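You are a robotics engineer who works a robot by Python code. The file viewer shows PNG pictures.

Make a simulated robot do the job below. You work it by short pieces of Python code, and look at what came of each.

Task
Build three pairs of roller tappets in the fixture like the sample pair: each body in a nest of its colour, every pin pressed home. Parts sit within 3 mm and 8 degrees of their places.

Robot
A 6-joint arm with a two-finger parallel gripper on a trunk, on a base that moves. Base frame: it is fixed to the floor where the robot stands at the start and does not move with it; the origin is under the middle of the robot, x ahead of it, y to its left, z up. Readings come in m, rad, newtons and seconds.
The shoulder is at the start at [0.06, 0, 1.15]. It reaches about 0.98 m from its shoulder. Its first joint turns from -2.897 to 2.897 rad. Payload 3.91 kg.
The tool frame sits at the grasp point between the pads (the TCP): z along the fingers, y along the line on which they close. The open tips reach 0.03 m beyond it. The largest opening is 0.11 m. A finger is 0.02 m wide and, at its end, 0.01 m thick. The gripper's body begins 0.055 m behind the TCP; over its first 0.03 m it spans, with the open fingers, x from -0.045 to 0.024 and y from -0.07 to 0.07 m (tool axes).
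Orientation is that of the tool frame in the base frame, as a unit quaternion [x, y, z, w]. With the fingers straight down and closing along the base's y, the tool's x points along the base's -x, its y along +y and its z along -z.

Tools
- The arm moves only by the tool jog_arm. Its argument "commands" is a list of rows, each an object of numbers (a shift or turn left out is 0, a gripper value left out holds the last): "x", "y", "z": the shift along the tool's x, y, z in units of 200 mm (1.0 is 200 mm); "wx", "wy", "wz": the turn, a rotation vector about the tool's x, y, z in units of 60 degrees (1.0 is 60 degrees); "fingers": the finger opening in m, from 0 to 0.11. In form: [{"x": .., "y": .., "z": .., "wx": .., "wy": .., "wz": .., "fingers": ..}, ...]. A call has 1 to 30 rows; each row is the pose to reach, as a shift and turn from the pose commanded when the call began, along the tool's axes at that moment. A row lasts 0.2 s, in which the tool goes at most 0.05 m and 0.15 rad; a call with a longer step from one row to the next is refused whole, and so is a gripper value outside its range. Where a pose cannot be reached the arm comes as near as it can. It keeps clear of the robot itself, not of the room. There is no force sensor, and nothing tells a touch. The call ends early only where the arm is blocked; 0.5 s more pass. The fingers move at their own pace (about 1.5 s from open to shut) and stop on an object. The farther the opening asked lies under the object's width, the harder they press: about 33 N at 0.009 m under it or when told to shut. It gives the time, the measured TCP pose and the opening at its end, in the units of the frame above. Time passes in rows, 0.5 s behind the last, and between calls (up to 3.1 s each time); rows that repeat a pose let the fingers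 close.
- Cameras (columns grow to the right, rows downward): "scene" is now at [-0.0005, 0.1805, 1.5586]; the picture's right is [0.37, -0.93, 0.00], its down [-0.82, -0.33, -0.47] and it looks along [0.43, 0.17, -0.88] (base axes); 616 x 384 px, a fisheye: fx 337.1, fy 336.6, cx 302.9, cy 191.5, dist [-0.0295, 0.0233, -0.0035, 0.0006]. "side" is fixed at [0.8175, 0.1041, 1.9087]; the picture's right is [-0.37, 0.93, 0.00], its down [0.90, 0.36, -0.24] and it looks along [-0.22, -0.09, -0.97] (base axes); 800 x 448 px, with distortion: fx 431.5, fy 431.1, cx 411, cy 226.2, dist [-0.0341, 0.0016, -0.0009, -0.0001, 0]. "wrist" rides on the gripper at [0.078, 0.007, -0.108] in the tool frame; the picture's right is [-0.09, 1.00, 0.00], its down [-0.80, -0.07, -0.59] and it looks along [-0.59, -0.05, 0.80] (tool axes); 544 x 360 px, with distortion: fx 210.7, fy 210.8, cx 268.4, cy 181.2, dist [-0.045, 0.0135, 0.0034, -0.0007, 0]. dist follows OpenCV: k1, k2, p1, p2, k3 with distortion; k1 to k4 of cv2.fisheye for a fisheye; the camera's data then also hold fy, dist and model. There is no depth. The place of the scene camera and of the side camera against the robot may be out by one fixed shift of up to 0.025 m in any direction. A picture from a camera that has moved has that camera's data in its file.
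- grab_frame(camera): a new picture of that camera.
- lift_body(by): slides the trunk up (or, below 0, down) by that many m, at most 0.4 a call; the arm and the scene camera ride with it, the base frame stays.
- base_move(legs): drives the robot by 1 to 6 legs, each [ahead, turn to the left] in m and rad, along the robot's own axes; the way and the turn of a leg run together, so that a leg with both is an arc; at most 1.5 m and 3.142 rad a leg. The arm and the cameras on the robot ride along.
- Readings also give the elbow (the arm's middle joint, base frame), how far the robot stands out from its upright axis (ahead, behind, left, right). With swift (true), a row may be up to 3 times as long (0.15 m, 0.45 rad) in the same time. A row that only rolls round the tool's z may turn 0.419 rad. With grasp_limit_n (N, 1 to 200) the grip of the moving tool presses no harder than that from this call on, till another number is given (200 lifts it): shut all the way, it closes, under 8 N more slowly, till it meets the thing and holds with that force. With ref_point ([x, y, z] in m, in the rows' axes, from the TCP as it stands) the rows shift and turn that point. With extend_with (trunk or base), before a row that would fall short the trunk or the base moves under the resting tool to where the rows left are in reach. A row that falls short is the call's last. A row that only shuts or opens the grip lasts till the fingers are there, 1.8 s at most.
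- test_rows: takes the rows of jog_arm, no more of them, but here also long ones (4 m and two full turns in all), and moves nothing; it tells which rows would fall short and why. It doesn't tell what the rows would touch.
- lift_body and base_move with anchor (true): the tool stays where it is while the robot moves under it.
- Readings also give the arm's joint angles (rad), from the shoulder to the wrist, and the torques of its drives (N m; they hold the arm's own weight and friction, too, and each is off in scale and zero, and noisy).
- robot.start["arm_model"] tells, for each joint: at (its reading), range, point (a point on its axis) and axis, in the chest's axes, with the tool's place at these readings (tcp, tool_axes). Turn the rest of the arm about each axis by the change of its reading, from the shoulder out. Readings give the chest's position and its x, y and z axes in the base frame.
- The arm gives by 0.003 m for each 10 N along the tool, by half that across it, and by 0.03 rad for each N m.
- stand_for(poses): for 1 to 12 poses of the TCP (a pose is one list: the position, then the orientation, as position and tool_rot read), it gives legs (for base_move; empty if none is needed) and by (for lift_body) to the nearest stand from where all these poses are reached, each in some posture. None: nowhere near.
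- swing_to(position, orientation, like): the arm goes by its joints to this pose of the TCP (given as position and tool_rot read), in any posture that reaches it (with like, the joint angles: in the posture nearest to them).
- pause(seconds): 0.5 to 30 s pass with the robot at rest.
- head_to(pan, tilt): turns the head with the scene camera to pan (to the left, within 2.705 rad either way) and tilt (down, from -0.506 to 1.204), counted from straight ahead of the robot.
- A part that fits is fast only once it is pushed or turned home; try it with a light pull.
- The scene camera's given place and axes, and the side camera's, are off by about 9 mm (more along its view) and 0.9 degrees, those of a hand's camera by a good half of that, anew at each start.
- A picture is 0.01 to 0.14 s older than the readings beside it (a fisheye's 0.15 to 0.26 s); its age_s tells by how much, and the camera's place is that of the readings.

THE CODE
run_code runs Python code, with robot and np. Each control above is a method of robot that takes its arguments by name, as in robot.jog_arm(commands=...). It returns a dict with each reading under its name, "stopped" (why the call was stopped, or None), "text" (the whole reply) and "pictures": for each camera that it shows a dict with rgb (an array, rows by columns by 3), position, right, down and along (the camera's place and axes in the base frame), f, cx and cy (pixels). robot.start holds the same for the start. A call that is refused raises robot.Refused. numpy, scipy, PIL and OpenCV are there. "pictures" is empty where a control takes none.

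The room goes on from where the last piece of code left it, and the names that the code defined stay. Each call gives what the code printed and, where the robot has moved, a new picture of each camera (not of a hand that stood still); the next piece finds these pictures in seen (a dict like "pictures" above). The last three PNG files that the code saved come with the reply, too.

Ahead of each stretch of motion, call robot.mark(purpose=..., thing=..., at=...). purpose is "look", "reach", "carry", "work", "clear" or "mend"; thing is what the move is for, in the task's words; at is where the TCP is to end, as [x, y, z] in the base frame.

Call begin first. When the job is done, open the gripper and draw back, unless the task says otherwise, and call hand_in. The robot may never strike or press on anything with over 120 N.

Request:
begin()

```text
The code runs in /workdir/runs/start0.
time: 0.0
position: [0.3609, -0.2343, 1.1792]
tool_rot: [0.001, 1.0, 0.0, 0.0]
grip_width: 0.11
joint angles: [0.663, 0.023, 0.0, 2.108, 0.0, 1.011, -0.663]
joint torques: [0.56, -9.29, 0.17, -7.5, 0.03, -0.22, -0.08]
elbow: [0.0954, -0.027, 1.5494]
trunk travel left (down, up): [-0.575, 0.035]
robot x, y, heading: [-0.0003, -0.0028, 0.001]
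stands out: [0.418, 0.26, 0.267, 0.304]
chest position: [0.0006, -0.0008, 1.1486]
chest axes: [[1.0, 0.0, 0.0], [0.0, 1.0, 0.0], [0.0, 0.0, 1.0]]
head pan, tilt: [0.382, 1.084]
at 0 s; pictures: scene, wrist, side
```

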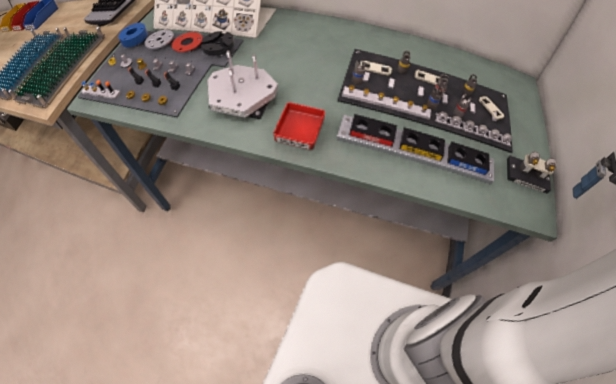

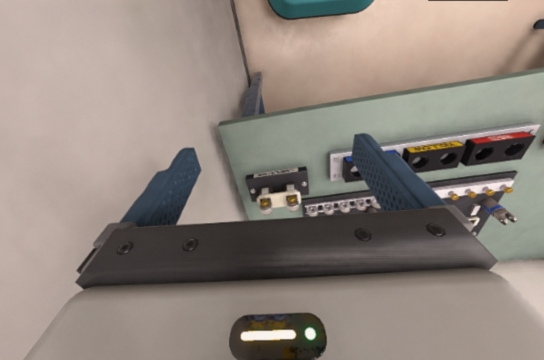

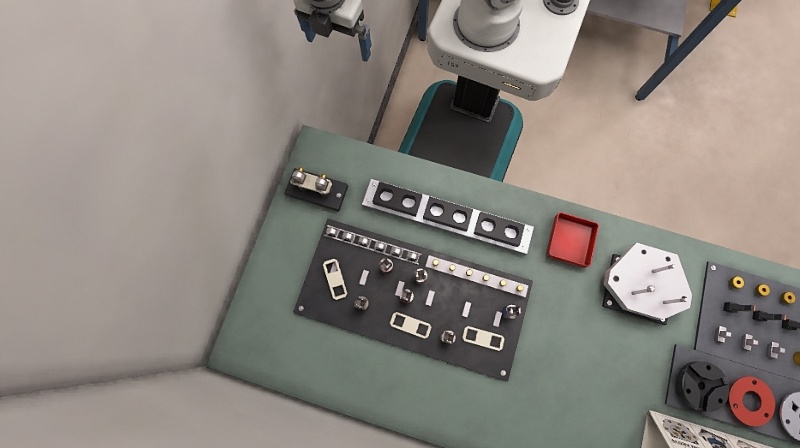

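```python
import numpy as np, cv2
from PIL import Image
S=robot.start
print(S.keys())
for k,v in S.items():
    if k not in('pictures','text'): print(k,v)
P=S['pictures']
for k,p in P.items():
    print(k,{a:b for a,b in p.items() if a!='rgb'})
def crop(p,x0,y0,x1,y1,s,name):
    im=p['rgb'] if isinstance(p,dict) else p
    c=im[y0:y1,x0:x1]
    c=cv2.resize(np.ascontiguousarray(c),None,fx=s,fy=s,interpolation=cv2.INTER_CUBIC)
    Image.fromarray(c).save(name)
crop(P['side'],270,150,560,400,5,'a.png')
crop(P['scene'],325,35,570,205,6,'b.png')
crop(P['wrist'],230,110,544,250,5,'c.png')
```

```text
dict_keys(['stopped', 'text', 'time', 'position', 'tool_rot', 'grip_width', 'joint angles', 'joint torques', 'elbow', 'trunk travel left (down, up)', 'robot x, y, heading', 'stands out', 'chest position', 'chest axes', 'head pan, tilt', 'pictures', 'arm_model'])
stopped None
time 0.0
position [0.3609, -0.2343, 1.1792]
tool_rot [0.001, 1.0, 0.0, 0.0]
grip_width 0.11
joint angles [0.663, 0.023, 0.0, 2.108, 0.0, 1.011, -0.663]
joint torques [0.56, -9.29, 0.17, -7.5, 0.03, -0.22, -0.08]
elbow [0.0954, -0.027, 1.5494]
trunk travel left (down, up) [-0.575, 0.035]
robot x, y, heading [-0.0003, -0.0028, 0.001]
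stands out [0.418, 0.26, 0.267, 0.304]
chest position [0.0006, -0.0008, 1.1486]
chest axes [[1.0, 0.0, 0.0], [0.0, 1.0, 0.0], [0.0, 0.0, 1.0]]
head pan, tilt [0.382, 1.084]
arm_model {'at': [0.66288, 0.02304, 0.0, 2.10853, 0.0, 1.01002, -0.66288], 'range': [[-2.86234, 2.86234], [-1.46608, 2.05949], [0.0, 0.0], [0.03491, 2.56563], [-2.86234, 2.86234], [-2.00713, 2.00713], [-3.00197, 3.00197]], 'point': [[0.06, 0.0, -0.1598], [0.06, 0.0, 0.0002], [0.0621, -0.0017, 0.1201], [0.097, -0.0289, 0.3992], [0.1919, -0.103, 0.3682], [0.3598, -0.2341, 0.2344], [0.3598, -0.2341, 0.1644]], 'axis': [[0.0, 0.0, -1.0], [0.6154, 0.7882, 0.0], [0.0, 0.0, 0.0], [0.6154, 0.7882, 0.0], [0.6675, -0.5212, -0.5318], [0.6154, 0.7882, 0.0], [0.0, 0.0, -1.0]], 'slides': [False, False, False, False, False, False, False], 'tcp': [0.3598, -0.2341, 0.0294], 'tool_axes': [[-1.0, 0.0, 0.0], [0.0, 1.0, 0.0], [0.0, 0.0, -1.0]]}
scene {'position': array([-5.0000e-04,  1.8050e-01,  1.5586e+00]), 'right': array([ 0.3726, -0.928 ,  0.    ]), 'down': array([-0.8203, -0.3294, -0.4676]), 'along': array([ 0.4339,  0.1742, -0.884 ]), 'f': 337.1, 'cx': 302.9, 'cy': 191.5, 'fy': 336.6, 'dist': array([-0.0295,  0.0233, -0.0035,  0.0006]), 'model': 'fisheye', 'age_s': 0.212}
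wrist {'position': array([ 0.2827, -0.2295,  1.2876]), 'right': array([8.88e-02, 9.96e-01, 8.00e-04]), 'down': array([ 0.8012, -0.072 ,  0.5941]), 'along': array([ 0.5918, -0.0522, -0.8044]), 'f': 210.7, 'cx': 268.4, 'cy': 181.2, 'fy': 210.8, 'dist': array([-0.045 ,  0.0135,  0.0034, -0.0007,  0.    ]), 'model': 'radial', 'age_s': 0.021}
side {'position': array([0.8175, 0.1041, 1.9087]), 'right': array([-0.3694,  0.9293,  0.    ]), 'down': array([ 0.9022,  0.3586, -0.2397]), 'along': array([-0.2227, -0.0885, -0.9709]), 'f': 431.5, 'cx': 411.0, 'cy': 226.2, 'fy': 431.1, 'dist': array([-0.0341,  0.0016, -0.0009, -0.0001,  0.    ]), 'model': 'radial', 'age_s': 0.093}
at 0 s; pictures: a.png, b.png, c.png
```

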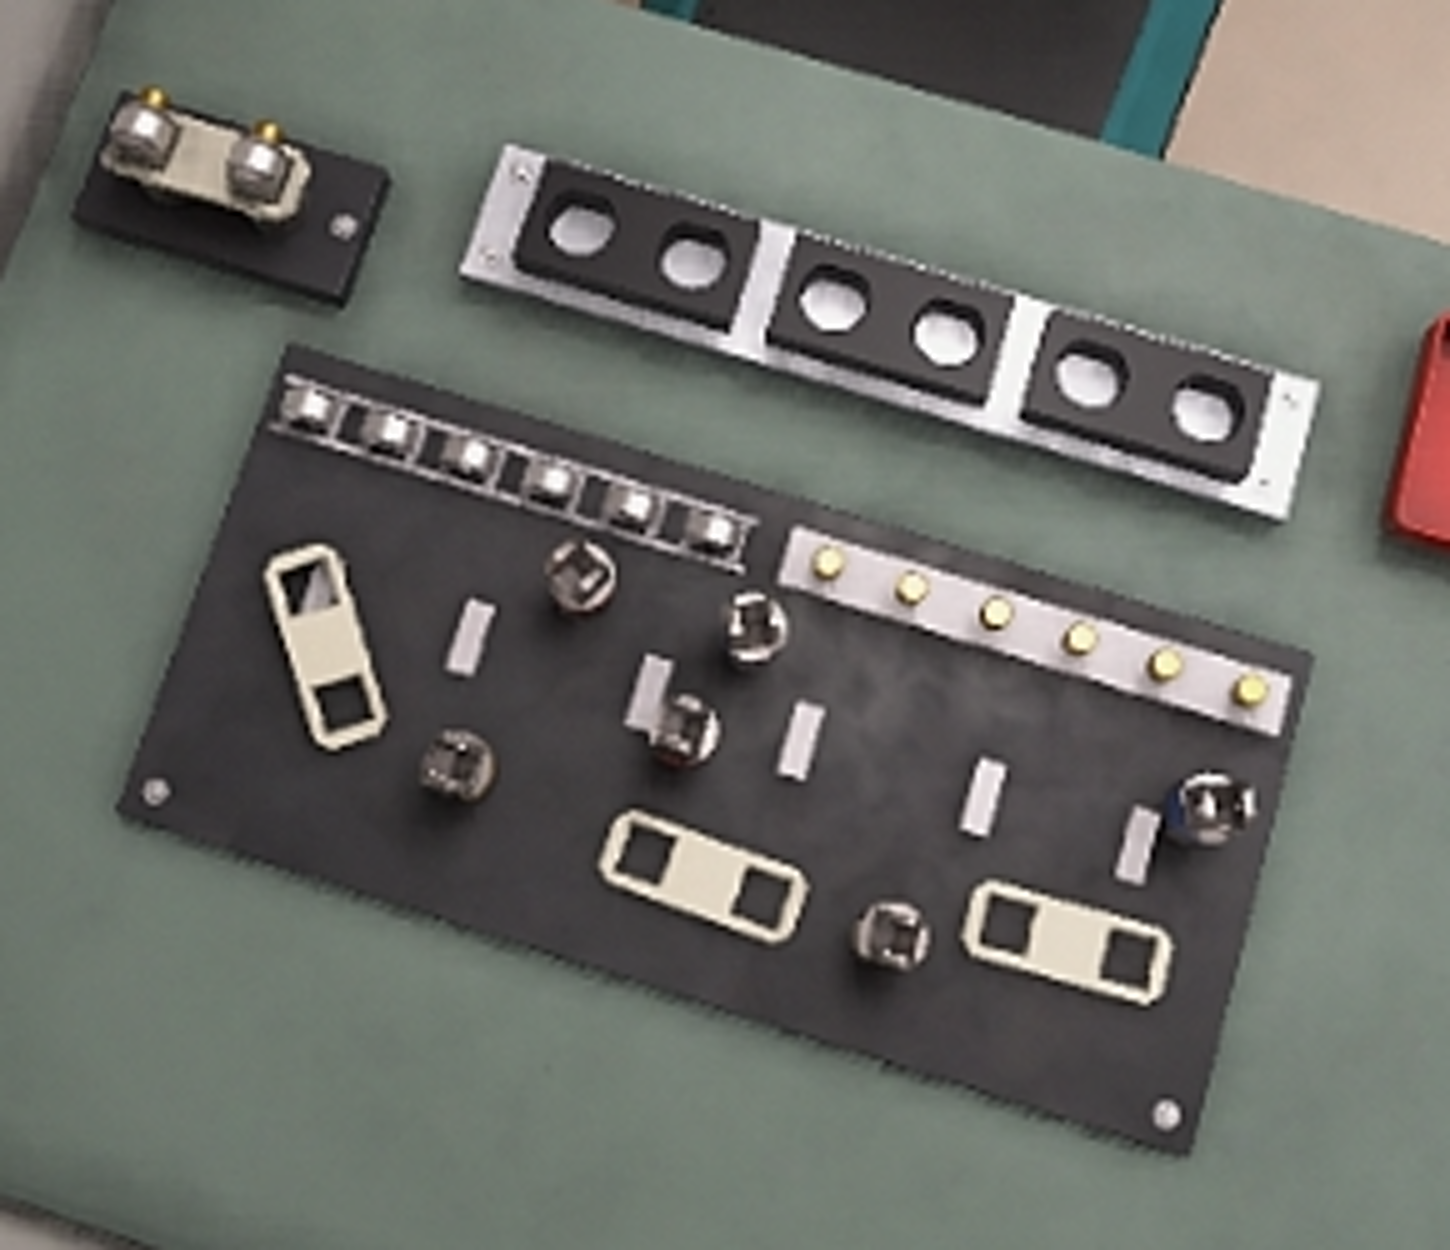

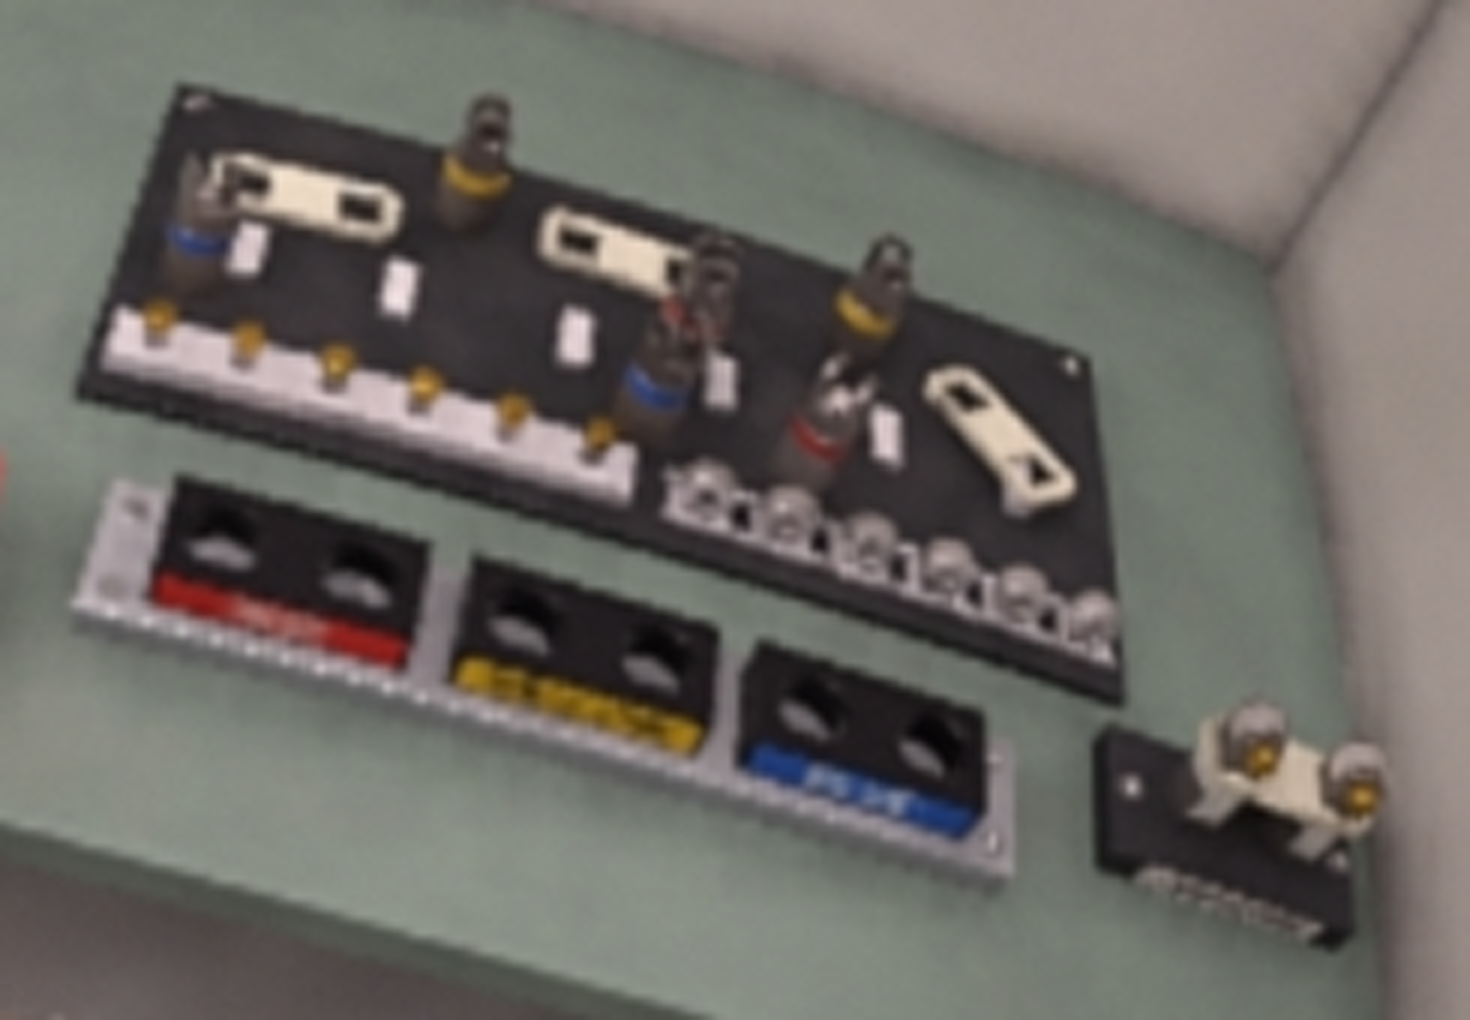

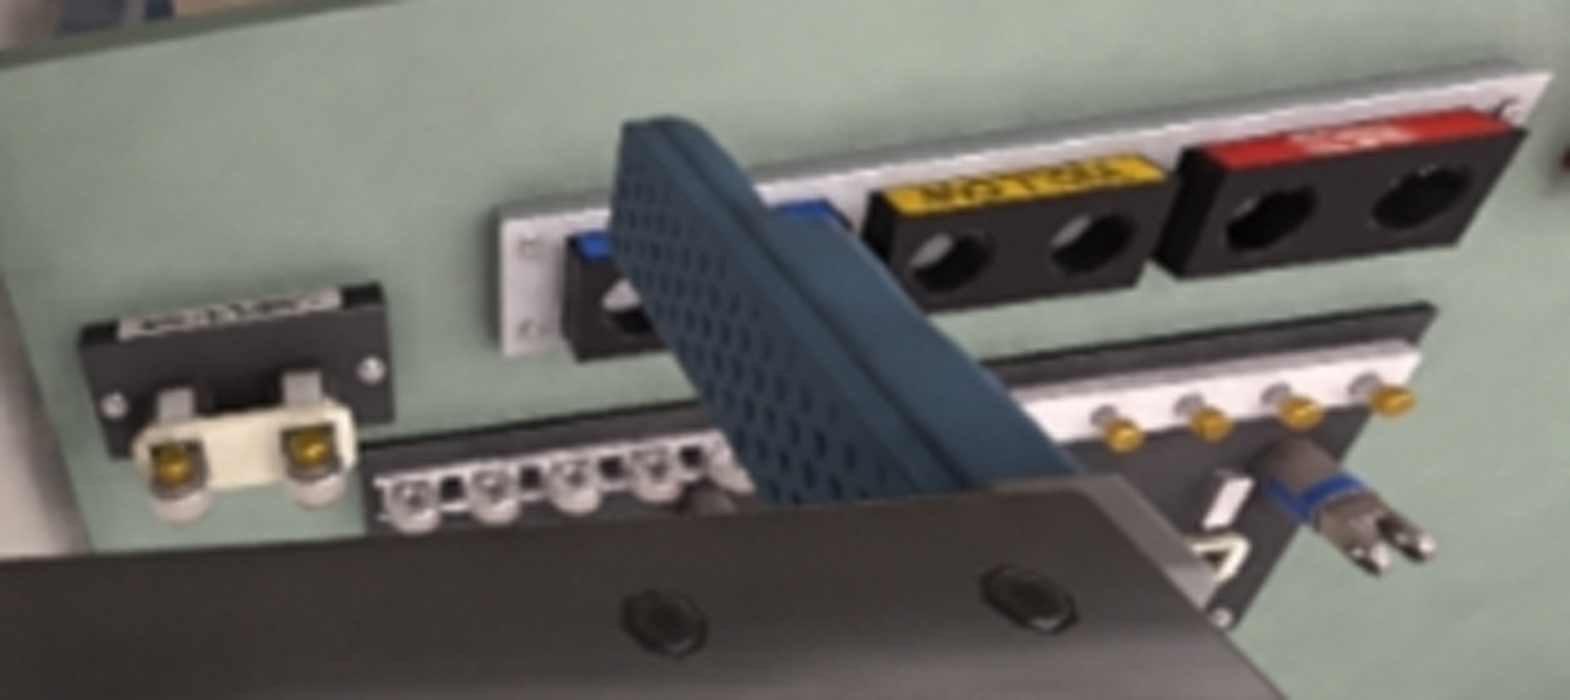

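```python
from scipy.spatial.transform import Rotation as R
from scipy.optimize import least_squares
np.set_printoptions(precision=4,suppress=True,linewidth=160)
def Kof(p): return np.array([[p['f'],0,p['cx']],[0,p.get('fy',p['f']),p['cy']],[0,0,1.]])
def Rof(p):
    M=np.array([p['right'],p['down'],p['along']]).T
    u,s,vt=np.linalg.svd(M); return u@vt
def proj(p,X):
    X=np.atleast_2d(np.array(X,float))
    Xc=(X-p['position'])@Rof(p)
    x=Xc[:,0]/Xc[:,2]; y=Xc[:,1]/Xc[:,2]
    d=p['dist']
    if p['model']=='fisheye':
        r=np.hypot(x,y); th=np.arctan(r)
        thd=th*(1+d[0]*th**2+d[1]*th**4+d[2]*th**6+d[3]*th**8)
        s=thd/np.maximum(r,1e-9); xd=x*s; yd=y*s
    else:
        r2=x*x+y*y; k=1+d[0]*r2+d[1]*r2**2+d[4]*r2**3
        xd=x*k+2*d[2]*x*y+d[3]*(r2+2*x*x); yd=y*k+d[2]*(r2+2*y*y)+2*d[3]*x*y
    return np.c_[p['f']*xd+p['cx'],p['fy']*yd+p['cy']]
def ray(p,uv):
    uv=np.array(uv,float).reshape(-1,1,2)
    if p['model']=='fisheye':
        n=cv2.fisheye.undistortPoints(uv,Kof(p),np.array(p['dist'],float))
    else:
        n=cv2.undistortPointsIter(uv,Kof(p),np.array(p['dist'],float),None,None,(cv2.TERM_CRITERIA_COUNT|cv2.TERM_CRITERIA_EPS,50,1e-10))
    n=n.reshape(-1,2); v=np.c_[n,np.ones(len(n))]@Rof(p).T
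    return v/np.linalg.norm(v,axis=1)[:,None]
def onz(p,uv,z):
    v=ray(p,uv); t=(z-p['position'][2])/v[:,2]
    return p['position']+v*t[:,None]
def tri(obs):
    A=np.zeros((3,3));b=np.zeros(3)
    for p,uv in obs:
        v=ray(p,uv)[0]; M=np.eye(3)-np.outer(v,v); A+=M; b+=M@p['position']
    X=np.linalg.solve(A,b)
    return X,[np.round(proj(p,X)[0]-uv,1) for p,uv in obs]
P0=P
sd=lambda x,y:(270+(x+.5)/5-.5,150+(y+.5)/5-.5)
sc=lambda x,y:(325+(x+.5)/6-.5,35+(y+.5)/6-.5)
wr=lambda x,y:(230+(x+.5)/5-.5,110+(y+.5)/5-.5)
pts={'pin1':[sd(1249,690),sc(160,318),wr(1393,400)],
'pin2':[sd(1164,663),sc(249,340),wr(1301,412)],
'pin3':[sd(1080,637),sc(338,362),wr(1211,424)],
'pin4':[sd(995,612),sc(426,385),wr(1124,435)],
'sboltL':[sd(343,225),sc(1131,786),wr(371,369)],
'spinL':[sd(268,133),sc(1262,758),wr(310,449)],
'spinR':[sd(154,98),sc(1360,797),wr(173,465)],
'fixbolt':[sd(521,174),sc(994,838),wr(531,246)],
'fixbolt2':[sd(490,259),sc(996,758),wr(531,329)],
'fixbolt3':[sd(1289,400),sc(110,585),wr(1506,110)],
'traybolt':[sd(1166,1113),sc(197,101),wr(1220,616)],
}
for k,v in pts.items():
    print(k,*tri([(P['side'],v[0]),(P['scene'],v[1]),(P['wrist'],v[2])]))
    print('   ',tri([(P['side'],v[0]),(P['scene'],v[1])])[0],tri([(P['side'],v[0]),(P['wrist'],v[2])])[0],tri([(P['scene'],v[1]),(P['wrist'],v[2])])[0])
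```

```text
pin1 [0.6334 0.2991 0.9269] [array([ 1.3, -0.2]), array([-0.5,  4.1]), array([0.3, 5. ])]
    [0.637  0.2972 0.9382] [0.6299 0.3014 0.9158] [0.6319 0.2999 0.9281]
pin2 [0.6364 0.2588 0.9274] [array([ 1.2, -0.1]), array([-0.5,  4. ]), array([0.5, 4.8])]
    [0.6397 0.2574 0.9387] [0.6331 0.2606 0.9167] [0.6355 0.2599 0.9281]
pin3 [0.6398 0.2188 0.928 ] [array([ 1., -0.]), array([-0.5,  4. ]), array([0.6, 4.7])]
    [0.6428 0.2178 0.9395] [0.6364 0.2203 0.9172] [0.6393 0.2199 0.9283]
pin4 [0.6432 0.179  0.9282] [array([ 1.1, -0.1]), array([-0.6,  4. ]), array([0.4, 4.7])]
    [0.6463 0.1783 0.9396] [0.6399 0.1801 0.9175] [0.6423 0.1801 0.9288]
sboltL [ 0.5807 -0.1766  0.9176] [array([ 0.9, -0.2]), array([-0.9,  3.3]), array([-0.2,  4.6])]
    [ 0.5844 -0.175   0.9268] [ 0.5781 -0.178   0.9067] [ 0.5754 -0.1747  0.923 ]
spinL [ 0.5685 -0.209   0.9803] [array([ 0.7, -0. ]), array([-0.9,  3.2]), array([-0.1,  4.6])]
    [ 0.5717 -0.207   0.989 ] [ 0.566  -0.2106  0.9713] [ 0.5652 -0.2074  0.9834]
spinR [ 0.5725 -0.2642  0.9801] [array([1. , 0.2]), array([-0.8,  3.1]), array([-0.3,  4.7])]
    [ 0.5756 -0.2621  0.9888] [ 0.57   -0.2665  0.971 ] [ 0.5683 -0.2614  0.9839]
fixbolt [ 0.5241 -0.1091  0.9154] [array([ 0.3, -0.6]), array([-1.1,  3.6]), array([0.4, 5. ])]
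    [ 0.5285 -0.1071  0.9247] [ 0.5208 -0.1094  0.9032] [ 0.5198 -0.1088  0.9205]
fixbolt2 [ 0.5682 -0.1061  0.9138] [array([ 0.6, -0.8]), array([-1.6,  3.1]), array([-0.4,  4.9])]
    [ 0.5726 -0.1054  0.9224] [ 0.5659 -0.1057  0.9017] [ 0.5608 -0.1055  0.9217]
fixbolt3 [0.4932 0.2753 0.9122] [array([ 0.8, -0.2]), array([-0.3,  4. ]), array([0.6, 5. ])]
    [0.4974 0.2746 0.9219] [0.4888 0.2772 0.9024] [0.4923 0.2758 0.913 ]
traybolt [0.822  0.3311 0.9025] [array([2.1, 0.3]), array([-0.2,  4.2]), array([0.6, 4.6])]
    [0.8229 0.328  0.9175] [0.82   0.333  0.8893] [0.8236 0.3346 0.9014]
at 0 s; pictures: none, as the robot has not moved
```

```python
ps=P['side']
for n,uv in {'tbl_nr':(302,125),'tbl_fr':(208,365),'tbl_n2':(800,265),'tbl_f2':(455,447)}.items():
    print(n,onz(ps,uv,0.9))
for n,uv,z in [('red1',sd(580,575),.98),('blue1',sd(755,627),.98),('red2',sd(685,730),.98),('yel1',sd(460,765),.98),('yel2',sd(893,936),.98),('blue2',sd(1220,805),.98),
  ('pl1',sd(325,645),.92),('pl2',sd(703,876),.92),('pl3',sd(1068,942),.92),
  ('n1',sd(582,222),.93),('n2',sd(694,256),.93),('n3',sd(835,298),.93),('n4',sd(947,332),.93),('n5',sd(1092,374),.93),('n6',sd(1207,408),.93),
  ('r1',sd(310,408),.93),('r6',sd(712,530),.93)]:
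    print(n,onz(ps,uv,z))
AM=S['arm_model']
def fk(q,chest=np.array([0.0006,-0.0008,1.1486]),allp=False):
    T=np.eye(4); pts=[]
    for i in range(7):
        pt=np.array(AM['point'][i]); pts.append((T@np.r_[pt,1])[:3]+chest)
        a=np.array(AM['axis'][i])
        if np.linalg.norm(a)<.5: continue
        Rm=R.from_rotvec(a/np.linalg.norm(a)*(q[i]-AM['at'][i])).as_matrix()
        M=np.eye(4);M[:3,:3]=Rm;M[:3,3]=pt-Rm@pt
        T=T@M
    p=(T@np.r_[AM['tcp'],1])[:3]+chest
    Rt=T[:3,:3]@np.array(AM['tool_axes']).T
    return (p,Rt,np.array(pts)) if allp else (p,Rt)
idx=[0,1,3,4,5,6]
rng=np.array(AM['range'])
def ik(p,Rt,q0,chest=np.array([0.0006,-0.0008,1.1486])):
    def f(x):
        q=np.zeros(7);q[idx]=x
        pp,RR=fk(q,chest)
        return np.r_[pp-p,0.2*R.from_matrix(RR@Rt.T).as_rotvec()]
    x0=np.clip(np.array(q0)[idx],rng[idx,0]+1e-4,rng[idx,1]-1e-4)
    s=least_squares(f,x0,bounds=(rng[idx,0],rng[idx,1]))
    q=np.zeros(7);q[idx]=s.x
    return q,np.linalg.norm(s.fun)
RD=np.array([[-1,0,0],[0,1,0],[0,0,-1.]])
def ori(yaw=0,tilt=0,roll=0):
    # yaw about base z; tilt>0: fingers lean to +x (before yaw); roll about tool z
    return R.from_euler('z',yaw,degrees=True).as_matrix()@R.from_euler('y',-tilt,degrees=True).as_matrix()@RD@R.from_euler('z',roll,degrees=True).as_matrix()
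q0=S['joint angles']
for p,o in [([.78,.2,.97],ori()),([.78,.3,.93],ori()),([.63,.3,.94],ori(4,-30)),([.63,.3,.94],ori(4,-45)),([.5,.25,.98],ori(4,60)),([.5,.25,.98],ori(4,45)),([.53,-.08,.98],ori(4,45)),([.53,-.08,.98],ori(4,60))]:
    print(p,ik(np.array(p),o,q0))
crop(P['side'],275,160,355,220,14,'a.png')
crop(P['scene'],495,140,565,200,14,'b.png')
crop(P['wrist'],240,160,320,225,14,'c.png')
```

```text
tbl_nr [[ 0.4408 -0.3466  0.9   ]]
tbl_fr [[ 1.0553 -0.2939  0.9   ]]
tbl_n2 [[0.3287 0.9244 0.9   ]]
tbl_f2 [[1.0076 0.2818 0.9   ]]
red1 [[ 0.7047 -0.0001  0.98  ]]
blue1 [[0.6977 0.0788 0.98  ]]
red2 [[0.7499 0.0671 0.98  ]]
yel1 [[ 0.799  -0.0163  0.98  ]]
yel2 [[0.7973 0.1798 0.98  ]]
blue2 [[0.6957 0.29   0.98  ]]
pl1 [[ 0.7707 -0.1032  0.92  ]]
pl2 [[0.8029 0.0964 0.92  ]]
pl3 [[0.7698 0.2581 0.92  ]]
n1 [[ 0.5415 -0.0696  0.93  ]]
n2 [[ 0.5376 -0.0138  0.93  ]]
n3 [[0.5322 0.0557 0.93  ]]
n4 [[0.5283 0.1106 0.93  ]]
n5 [[0.5224 0.1808 0.93  ]]
n6 [[0.518  0.2362 0.93  ]]
r1 [[ 0.6726 -0.1528  0.93  ]]
r6 [[0.6569 0.0427 0.93  ]]
[0.78, 0.2, 0.97] (array([-0.2722,  1.1902,  0.    ,  0.7194,  0.    ,  1.232 ,  0.2722]), np.float64(7.144535081293636e-12))
[0.78, 0.3, 0.93] (array([-0.3961,  1.4945,  0.    ,  0.1958, -0.    ,  1.4358,  0.3961]), np.float64(0.00432795995316635))
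[0.63, 0.3, 0.94] (array([-0.4299,  1.2325,  0.    ,  0.7926,  0.1773,  1.6113,  0.3225]), np.float64(2.580728138415541e-12))
[0.63, 0.3, 0.94] (array([-0.4095,  1.4674,  0.    ,  0.3767,  0.2689,  2.0071,  0.3685]), np.float64(0.00849473546741643))
[0.5, 0.25, 0.98] (array([-0.7378,  0.6476,  0.    ,  2.3705,  0.7188, -0.9521, -0.0938]), np.float64(1.4374405808704375e-12))
[0.5, 0.25, 0.98] (array([-0.6847,  0.5507,  0.    ,  2.3093,  0.85  , -0.574 , -0.2998]), np.float64(8.129240561833576e-13))
[0.53, -0.08, 0.98] (array([ 0.2682,  0.5063,  0.    ,  2.4371, -0.4275, -0.6013,  0.1157]), np.float64(4.289799835836094e-12))
[0.53, -0.08, 0.98] (array([ 0.3035,  0.6216,  0.    ,  2.5066, -0.3762, -1.0348,  0.0057]), np.float64(1.1048135650912437e-13))
at 0 s; pictures: a.png, b.png, c.png
```

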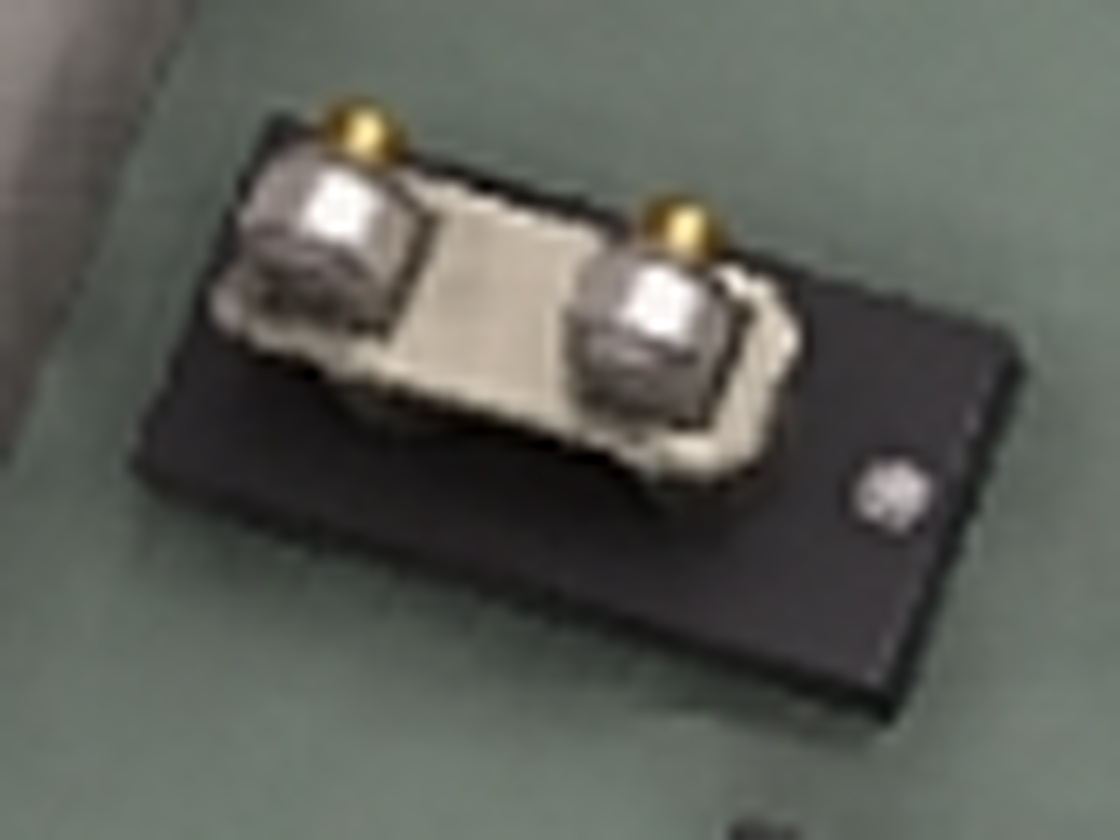

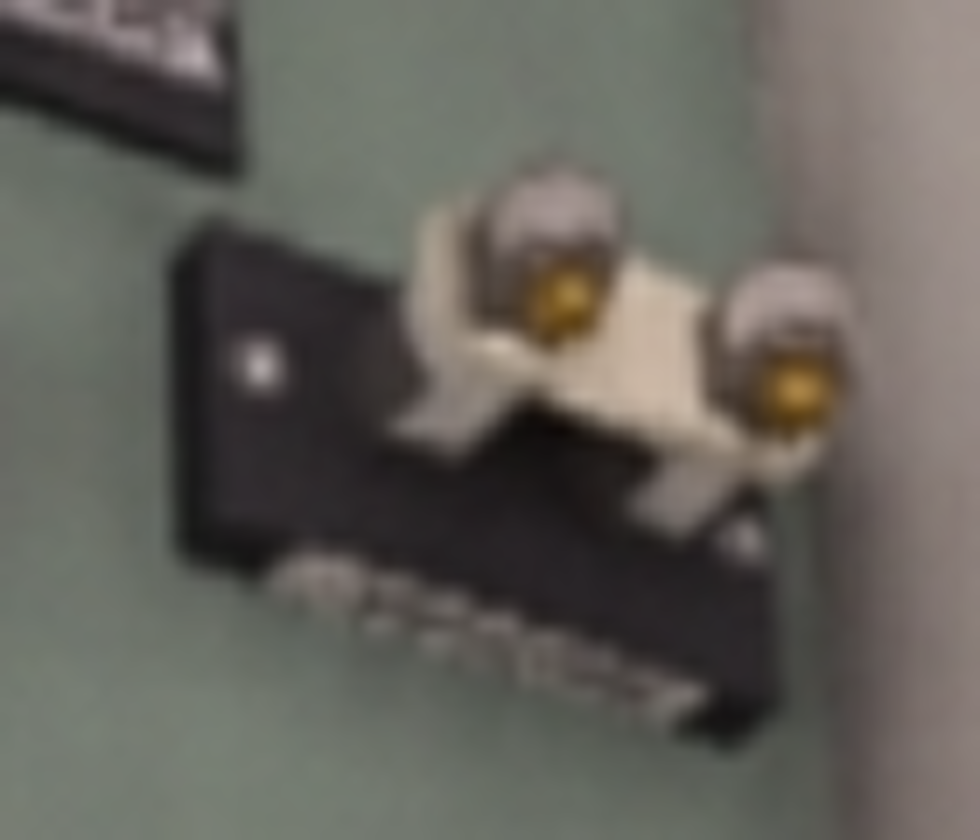

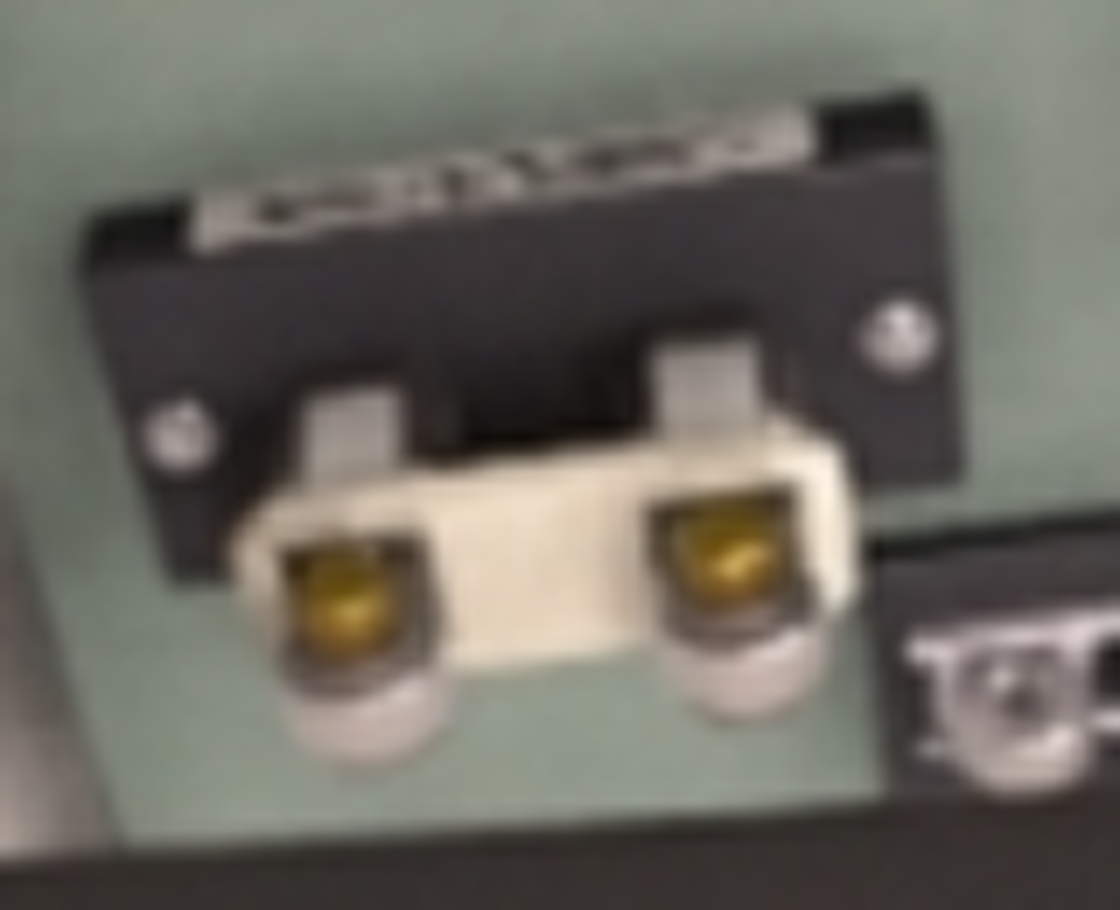

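```python
from scipy.spatial.transform import Slerp
import pickle
class St: pass
st=St()
st.p=np.array(S['position']); st.R=RD.copy(); st.f=0.11
st.last=S
VIEWS=[]
def meas(r): return np.array(r['position']),R.from_quat(r['tool_rot']).as_matrix()
def addview(r,tag,pic=None):
    if pic is None:
        pic=r['pictures'].get('wrist') if r.get('pictures') else None
    if pic is None:
        pic=robot.grab_frame(camera='wrist')['pictures']['wrist']
    p,Rm=meas(r)
    VIEWS.append(dict(tag=tag,pic=pic,p=p,R=Rm,g=r['grip_width'],q=r['joint angles'],cp=st.p.copy(),cR=st.R.copy(),tau=r['joint torques']))
    return len(VIEWS)-1
addview(S,'start')
def rows_from(poses):
    rows=[]
    for p,Rm,f in poses:
        d=st.R.T@(p-st.p)/0.2
        w=R.from_matrix(st.R.T@Rm).as_rotvec()/np.radians(60)
        rows.append(dict(x=float(d[0]),y=float(d[1]),z=float(d[2]),wx=float(w[0]),wy=float(w[1]),wz=float(w[2]),fingers=float(f)))
    return rows
def plan(wps,v=0.04,w=0.125,blend=0.02,vend=None,minrows=1):
    # wps: list of (p,R,f[,v]); smooth path, eased at both ends
    Ps=[st.p]+[np.array(a[0],float) for a in wps]; Rs=[st.R]+[a[1] for a in wps]; Fs=[st.f]+[a[2] for a in wps]
    Vs=[(a[3] if len(a)>3 else v) for a in wps]
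    T=[0]
    for i in range(len(wps)):
        d=np.linalg.norm(Ps[i+1]-Ps[i]); a=R.from_matrix(Rs[i].T@Rs[i+1]).magnitude()
        T.append(T[-1]+max(d/Vs[i],a/w,1e-3))
    T=np.array(T); sl=Slerp(T,R.from_matrix(np.array(Rs))); Ps=np.array(Ps)
    tot=T[-1]; ramp=min(1.5,tot/2)
    n=max(int(np.ceil(tot+ramp)),minrows)
    tt=np.linspace(0,1,2001); ra=min(0.5,ramp/(tot+ramp))
    vel=np.minimum(1,np.minimum(tt,1-tt)/ra); s=np.cumsum(vel); s=(s-s[0])/(s[-1]-s[0])*tot
    out=[]
    for k in range(1,n+1):
        t=min(np.interp(k/n,tt,s),tot)
        p=np.array([np.interp(t,T,Ps[:,j]) for j in range(3)])
        i=min(np.searchsorted(T,t,side='left'),len(T)-1)
        out.append((p,sl(t).as_matrix(),Fs[max(i,1)]))
    return out
def run(poses,tag=None,**kw):
    r=None
    while poses:
        ch=poses[:30]; poses=poses[30:]
        r=robot.jog_arm(commands=rows_from(ch),**kw)
        st.p,st.R,st.f=ch[-1][0].copy(),ch[-1][1].copy(),ch[-1][2]
        st.last=r
        if r['stopped']:
            print('STOPPED',r['stopped'],r['text']); break
    p,Rm=meas(r)
    i=addview(r,tag) if tag else None
    print(tag,i,'t',r['time'],'pos',p,'err mm',np.round((p-st.p)*1000,1),'rot err deg',np.round(np.degrees(R.from_matrix(Rm@st.R.T).as_rotvec()),2),'grip',r['grip_width'],'tau',r['joint torques'])
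    return r
def go(wps,tag=None,v=0.04,w=0.125,**kw): return run(plan(wps,v,w),tag,**kw)
def show(i,name='a.png',box=(0,0,544,360),s=3,flip=True):
    im=VIEWS[i]['pic']['rgb'] if isinstance(i,int) else i
    x0,y0,x1,y1=box
    c=cv2.resize(np.ascontiguousarray(im[y0:y1,x0:x1]),None,fx=s,fy=s,interpolation=cv2.INTER_CUBIC)
    Image.fromarray(c).save(name)
tp=[0.545,-0.19,1.055]
pl=plan([(tp,ori(-10,30),0.11)])
print(len(pl)); print(robot.test_rows(commands=rows_from(pl))['text'])
robot.mark(purpose='look',thing='sample pair',at=tp)
r=run(pl,'sample')
print(r['text']); print(r['pictures'].keys())
show(1)
```

```text
8
every row is in reach
sample 1 t 2.1 pos [ 0.5458 -0.1926  1.0523] err mm [ 0.8 -2.6 -2.7] rot err deg [-0.17 -0.01 -0.02] grip 0.11 tau [0.08, -14.16, -0.06, -6.64, 0.06, -0.46, -0.05]
time: 2.1
position: [0.5458, -0.1926, 1.0523]
tool_rot: [0.084, 0.962, -0.024, 0.258]
grip_width: 0.11
joint angles: [0.422, 0.363, 0.0, 2.162, 0.855, 0.159, -1.065]
joint torques: [0.08, -14.16, -0.06, -6.64, 0.06, -0.46, -0.05]
elbow: [0.2234, -0.0733, 1.5082]
joints allow a turn about the tool's z of: [4.189, -1.92]
trunk travel left (down, up): [-0.575, 0.035]
robot x, y, heading: [-0.0003, -0.0028, 0.001]
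stands out: [0.579, 0.26, 0.267, 0.263]
chest position: [0.0005, -0.0008, 1.1487]
chest axes: [[1.0, 0.0001, 0.0001], [-0.0001, 1.0, 0.0], [-0.0001, 0.0, 1.0]]
head pan, tilt: [0.382, 1.084]
dict_keys([])
at 2 s; pictures: scene, wrist, side, a.png
```

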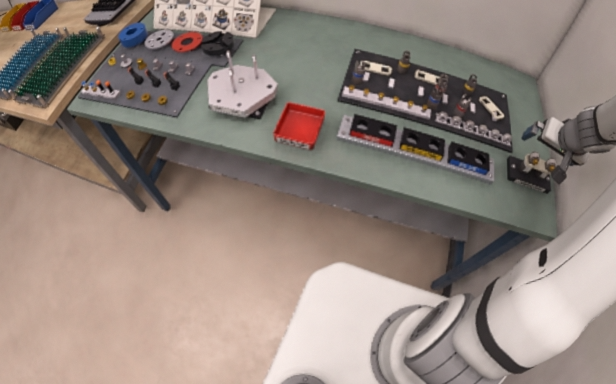

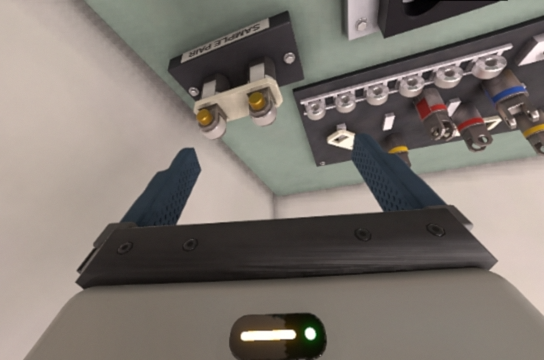

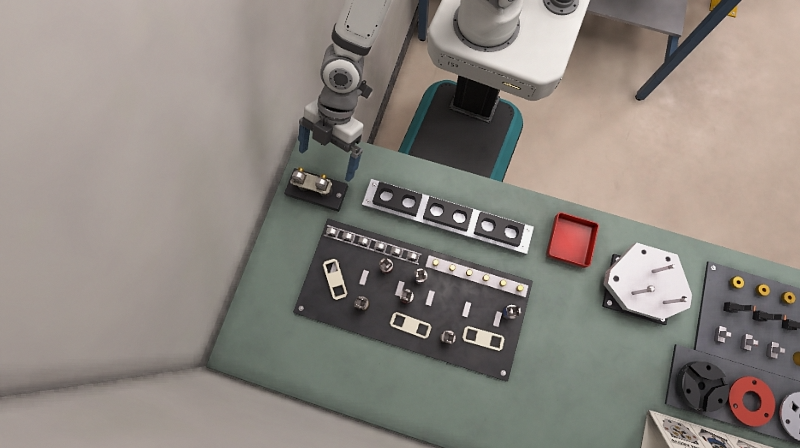

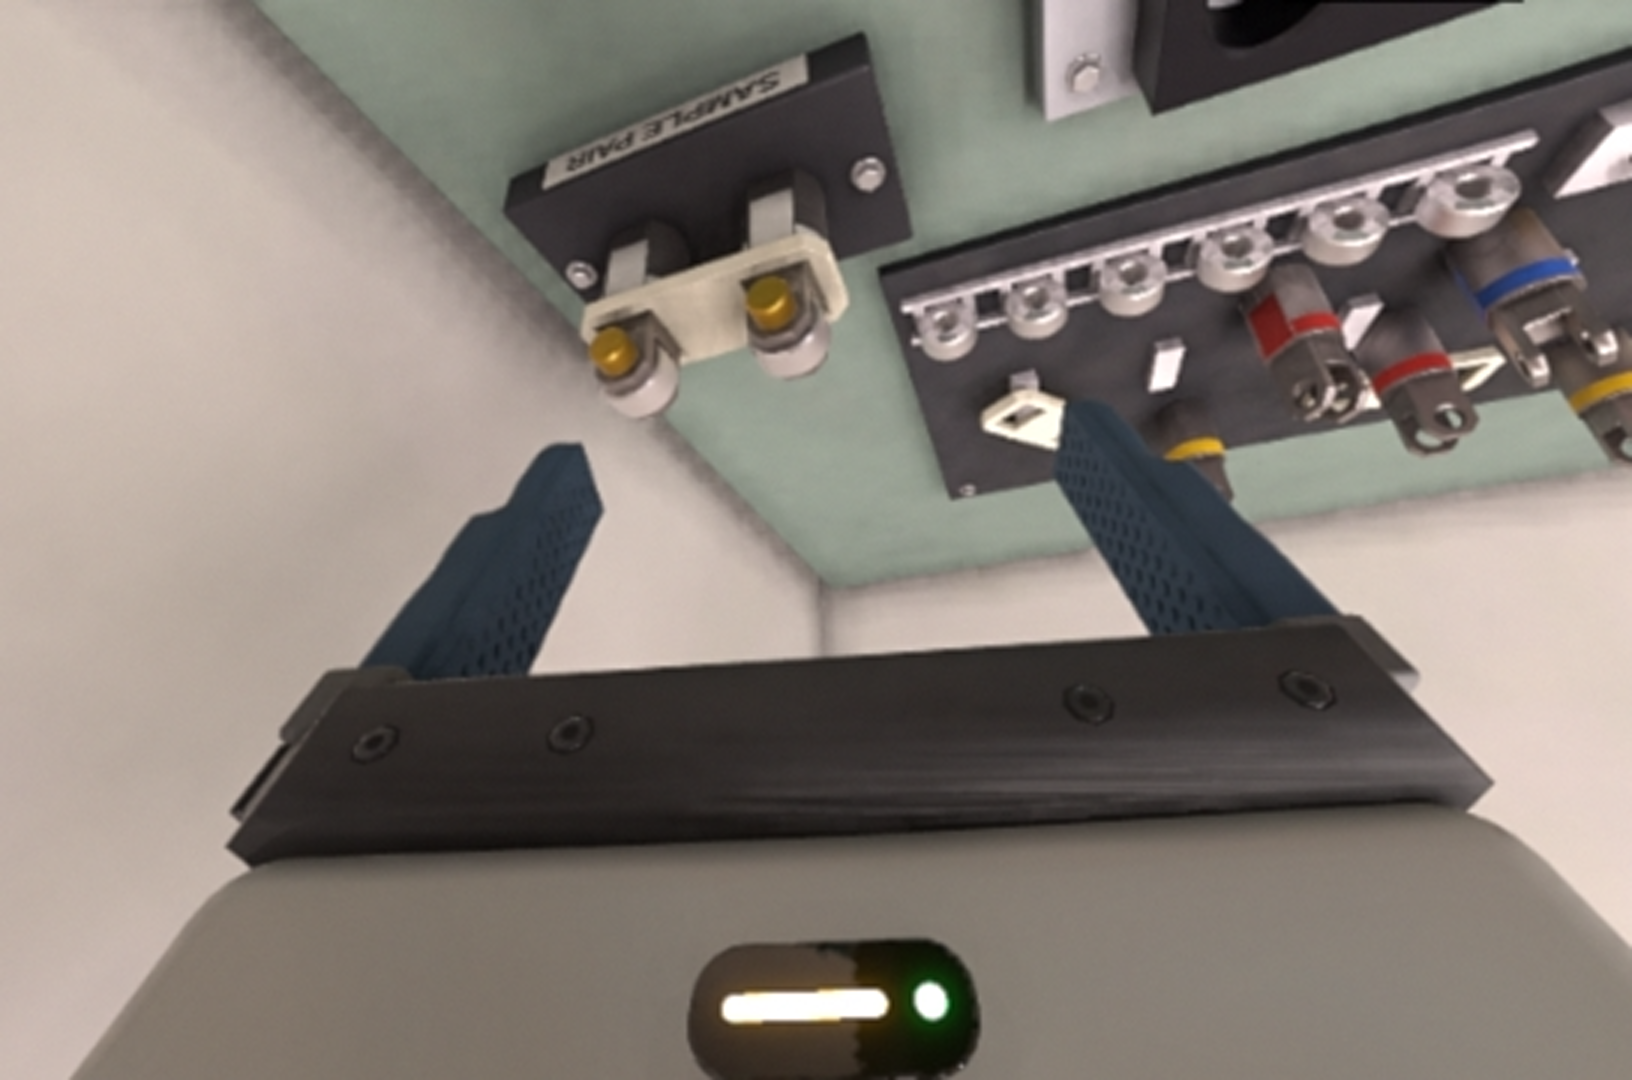

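```python
g=robot.grab_frame(camera='wrist')
print(g['text']); print({k:v for k,v in g['pictures']['wrist'].items() if k!='rgb'})
print({k:v for k,v in VIEWS[1]['pic'].items() if k!='rgb'})
print({k:v for k,v in seen['wrist'].items() if k!='rgb'})
ims=[robot.grab_frame(camera='wrist')['pictures']['wrist']['rgb'].astype(float) for i in range(4)]
print(np.std(ims,axis=0).mean())
im=np.mean(ims,axis=0)
def gam(im,g=0.7): return (255*(np.clip(im,0,255)/255.)**g).astype(np.uint8)
def big(im,box,s,name,g=0.7,rot=True):
    x0,y0,x1,y1=box
    c=cv2.resize(np.ascontiguousarray(gam(im[y0:y1,x0:x1],g)),None,fx=s,fy=s,interpolation=cv2.INTER_LANCZOS4)
    if rot: c=c[::-1,::-1]
    Image.fromarray(np.ascontiguousarray(c)).save(name)
big(im,(180,45,300,145),12,'a.png')
big(im,(400,35,544,165),10,'b.png')
big(im,(290,55,430,165),10,'c.png')
```

```text
taken
{'position': array([ 0.427 , -0.1637,  1.1075]), 'right': array([0.2506, 0.9672, 0.0408]), 'down': array([ 0.3782, -0.1366,  0.9156]), 'along': array([ 0.8911, -0.2141, -0.4   ]), 'f': 210.7, 'cx': 268.4, 'cy': 181.2, 'fy': 210.8, 'dist': array([-0.045 ,  0.0135,  0.0034, -0.0007,  0.    ]), 'model': 'radial', 'age_s': 0.021}
{'position': array([ 0.427 , -0.1637,  1.1075]), 'right': array([0.2506, 0.9672, 0.0408]), 'down': array([ 0.3782, -0.1366,  0.9156]), 'along': array([ 0.8911, -0.2141, -0.4   ]), 'f': 210.7, 'cx': 268.4, 'cy': 181.2, 'fy': 210.8, 'dist': array([-0.045 ,  0.0135,  0.0034, -0.0007,  0.    ]), 'model': 'radial', 'age_s': 0.021}
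{'position': array([ 0.427 , -0.1637,  1.1075]), 'right': array([0.2506, 0.9672, 0.0408]), 'down': array([ 0.3782, -0.1366,  0.9156]), 'along': array([ 0.8911, -0.2141, -0.4   ]), 'f': 210.7, 'cx': 268.4, 'cy': 181.2, 'fy': 210.8, 'dist': array([-0.045 ,  0.0135,  0.0034, -0.0007,  0.    ]), 'model': 'radial', 'age_s': 0.021}
2.539693288670576
at 2 s; pictures: a.png, b.png, c.png
```

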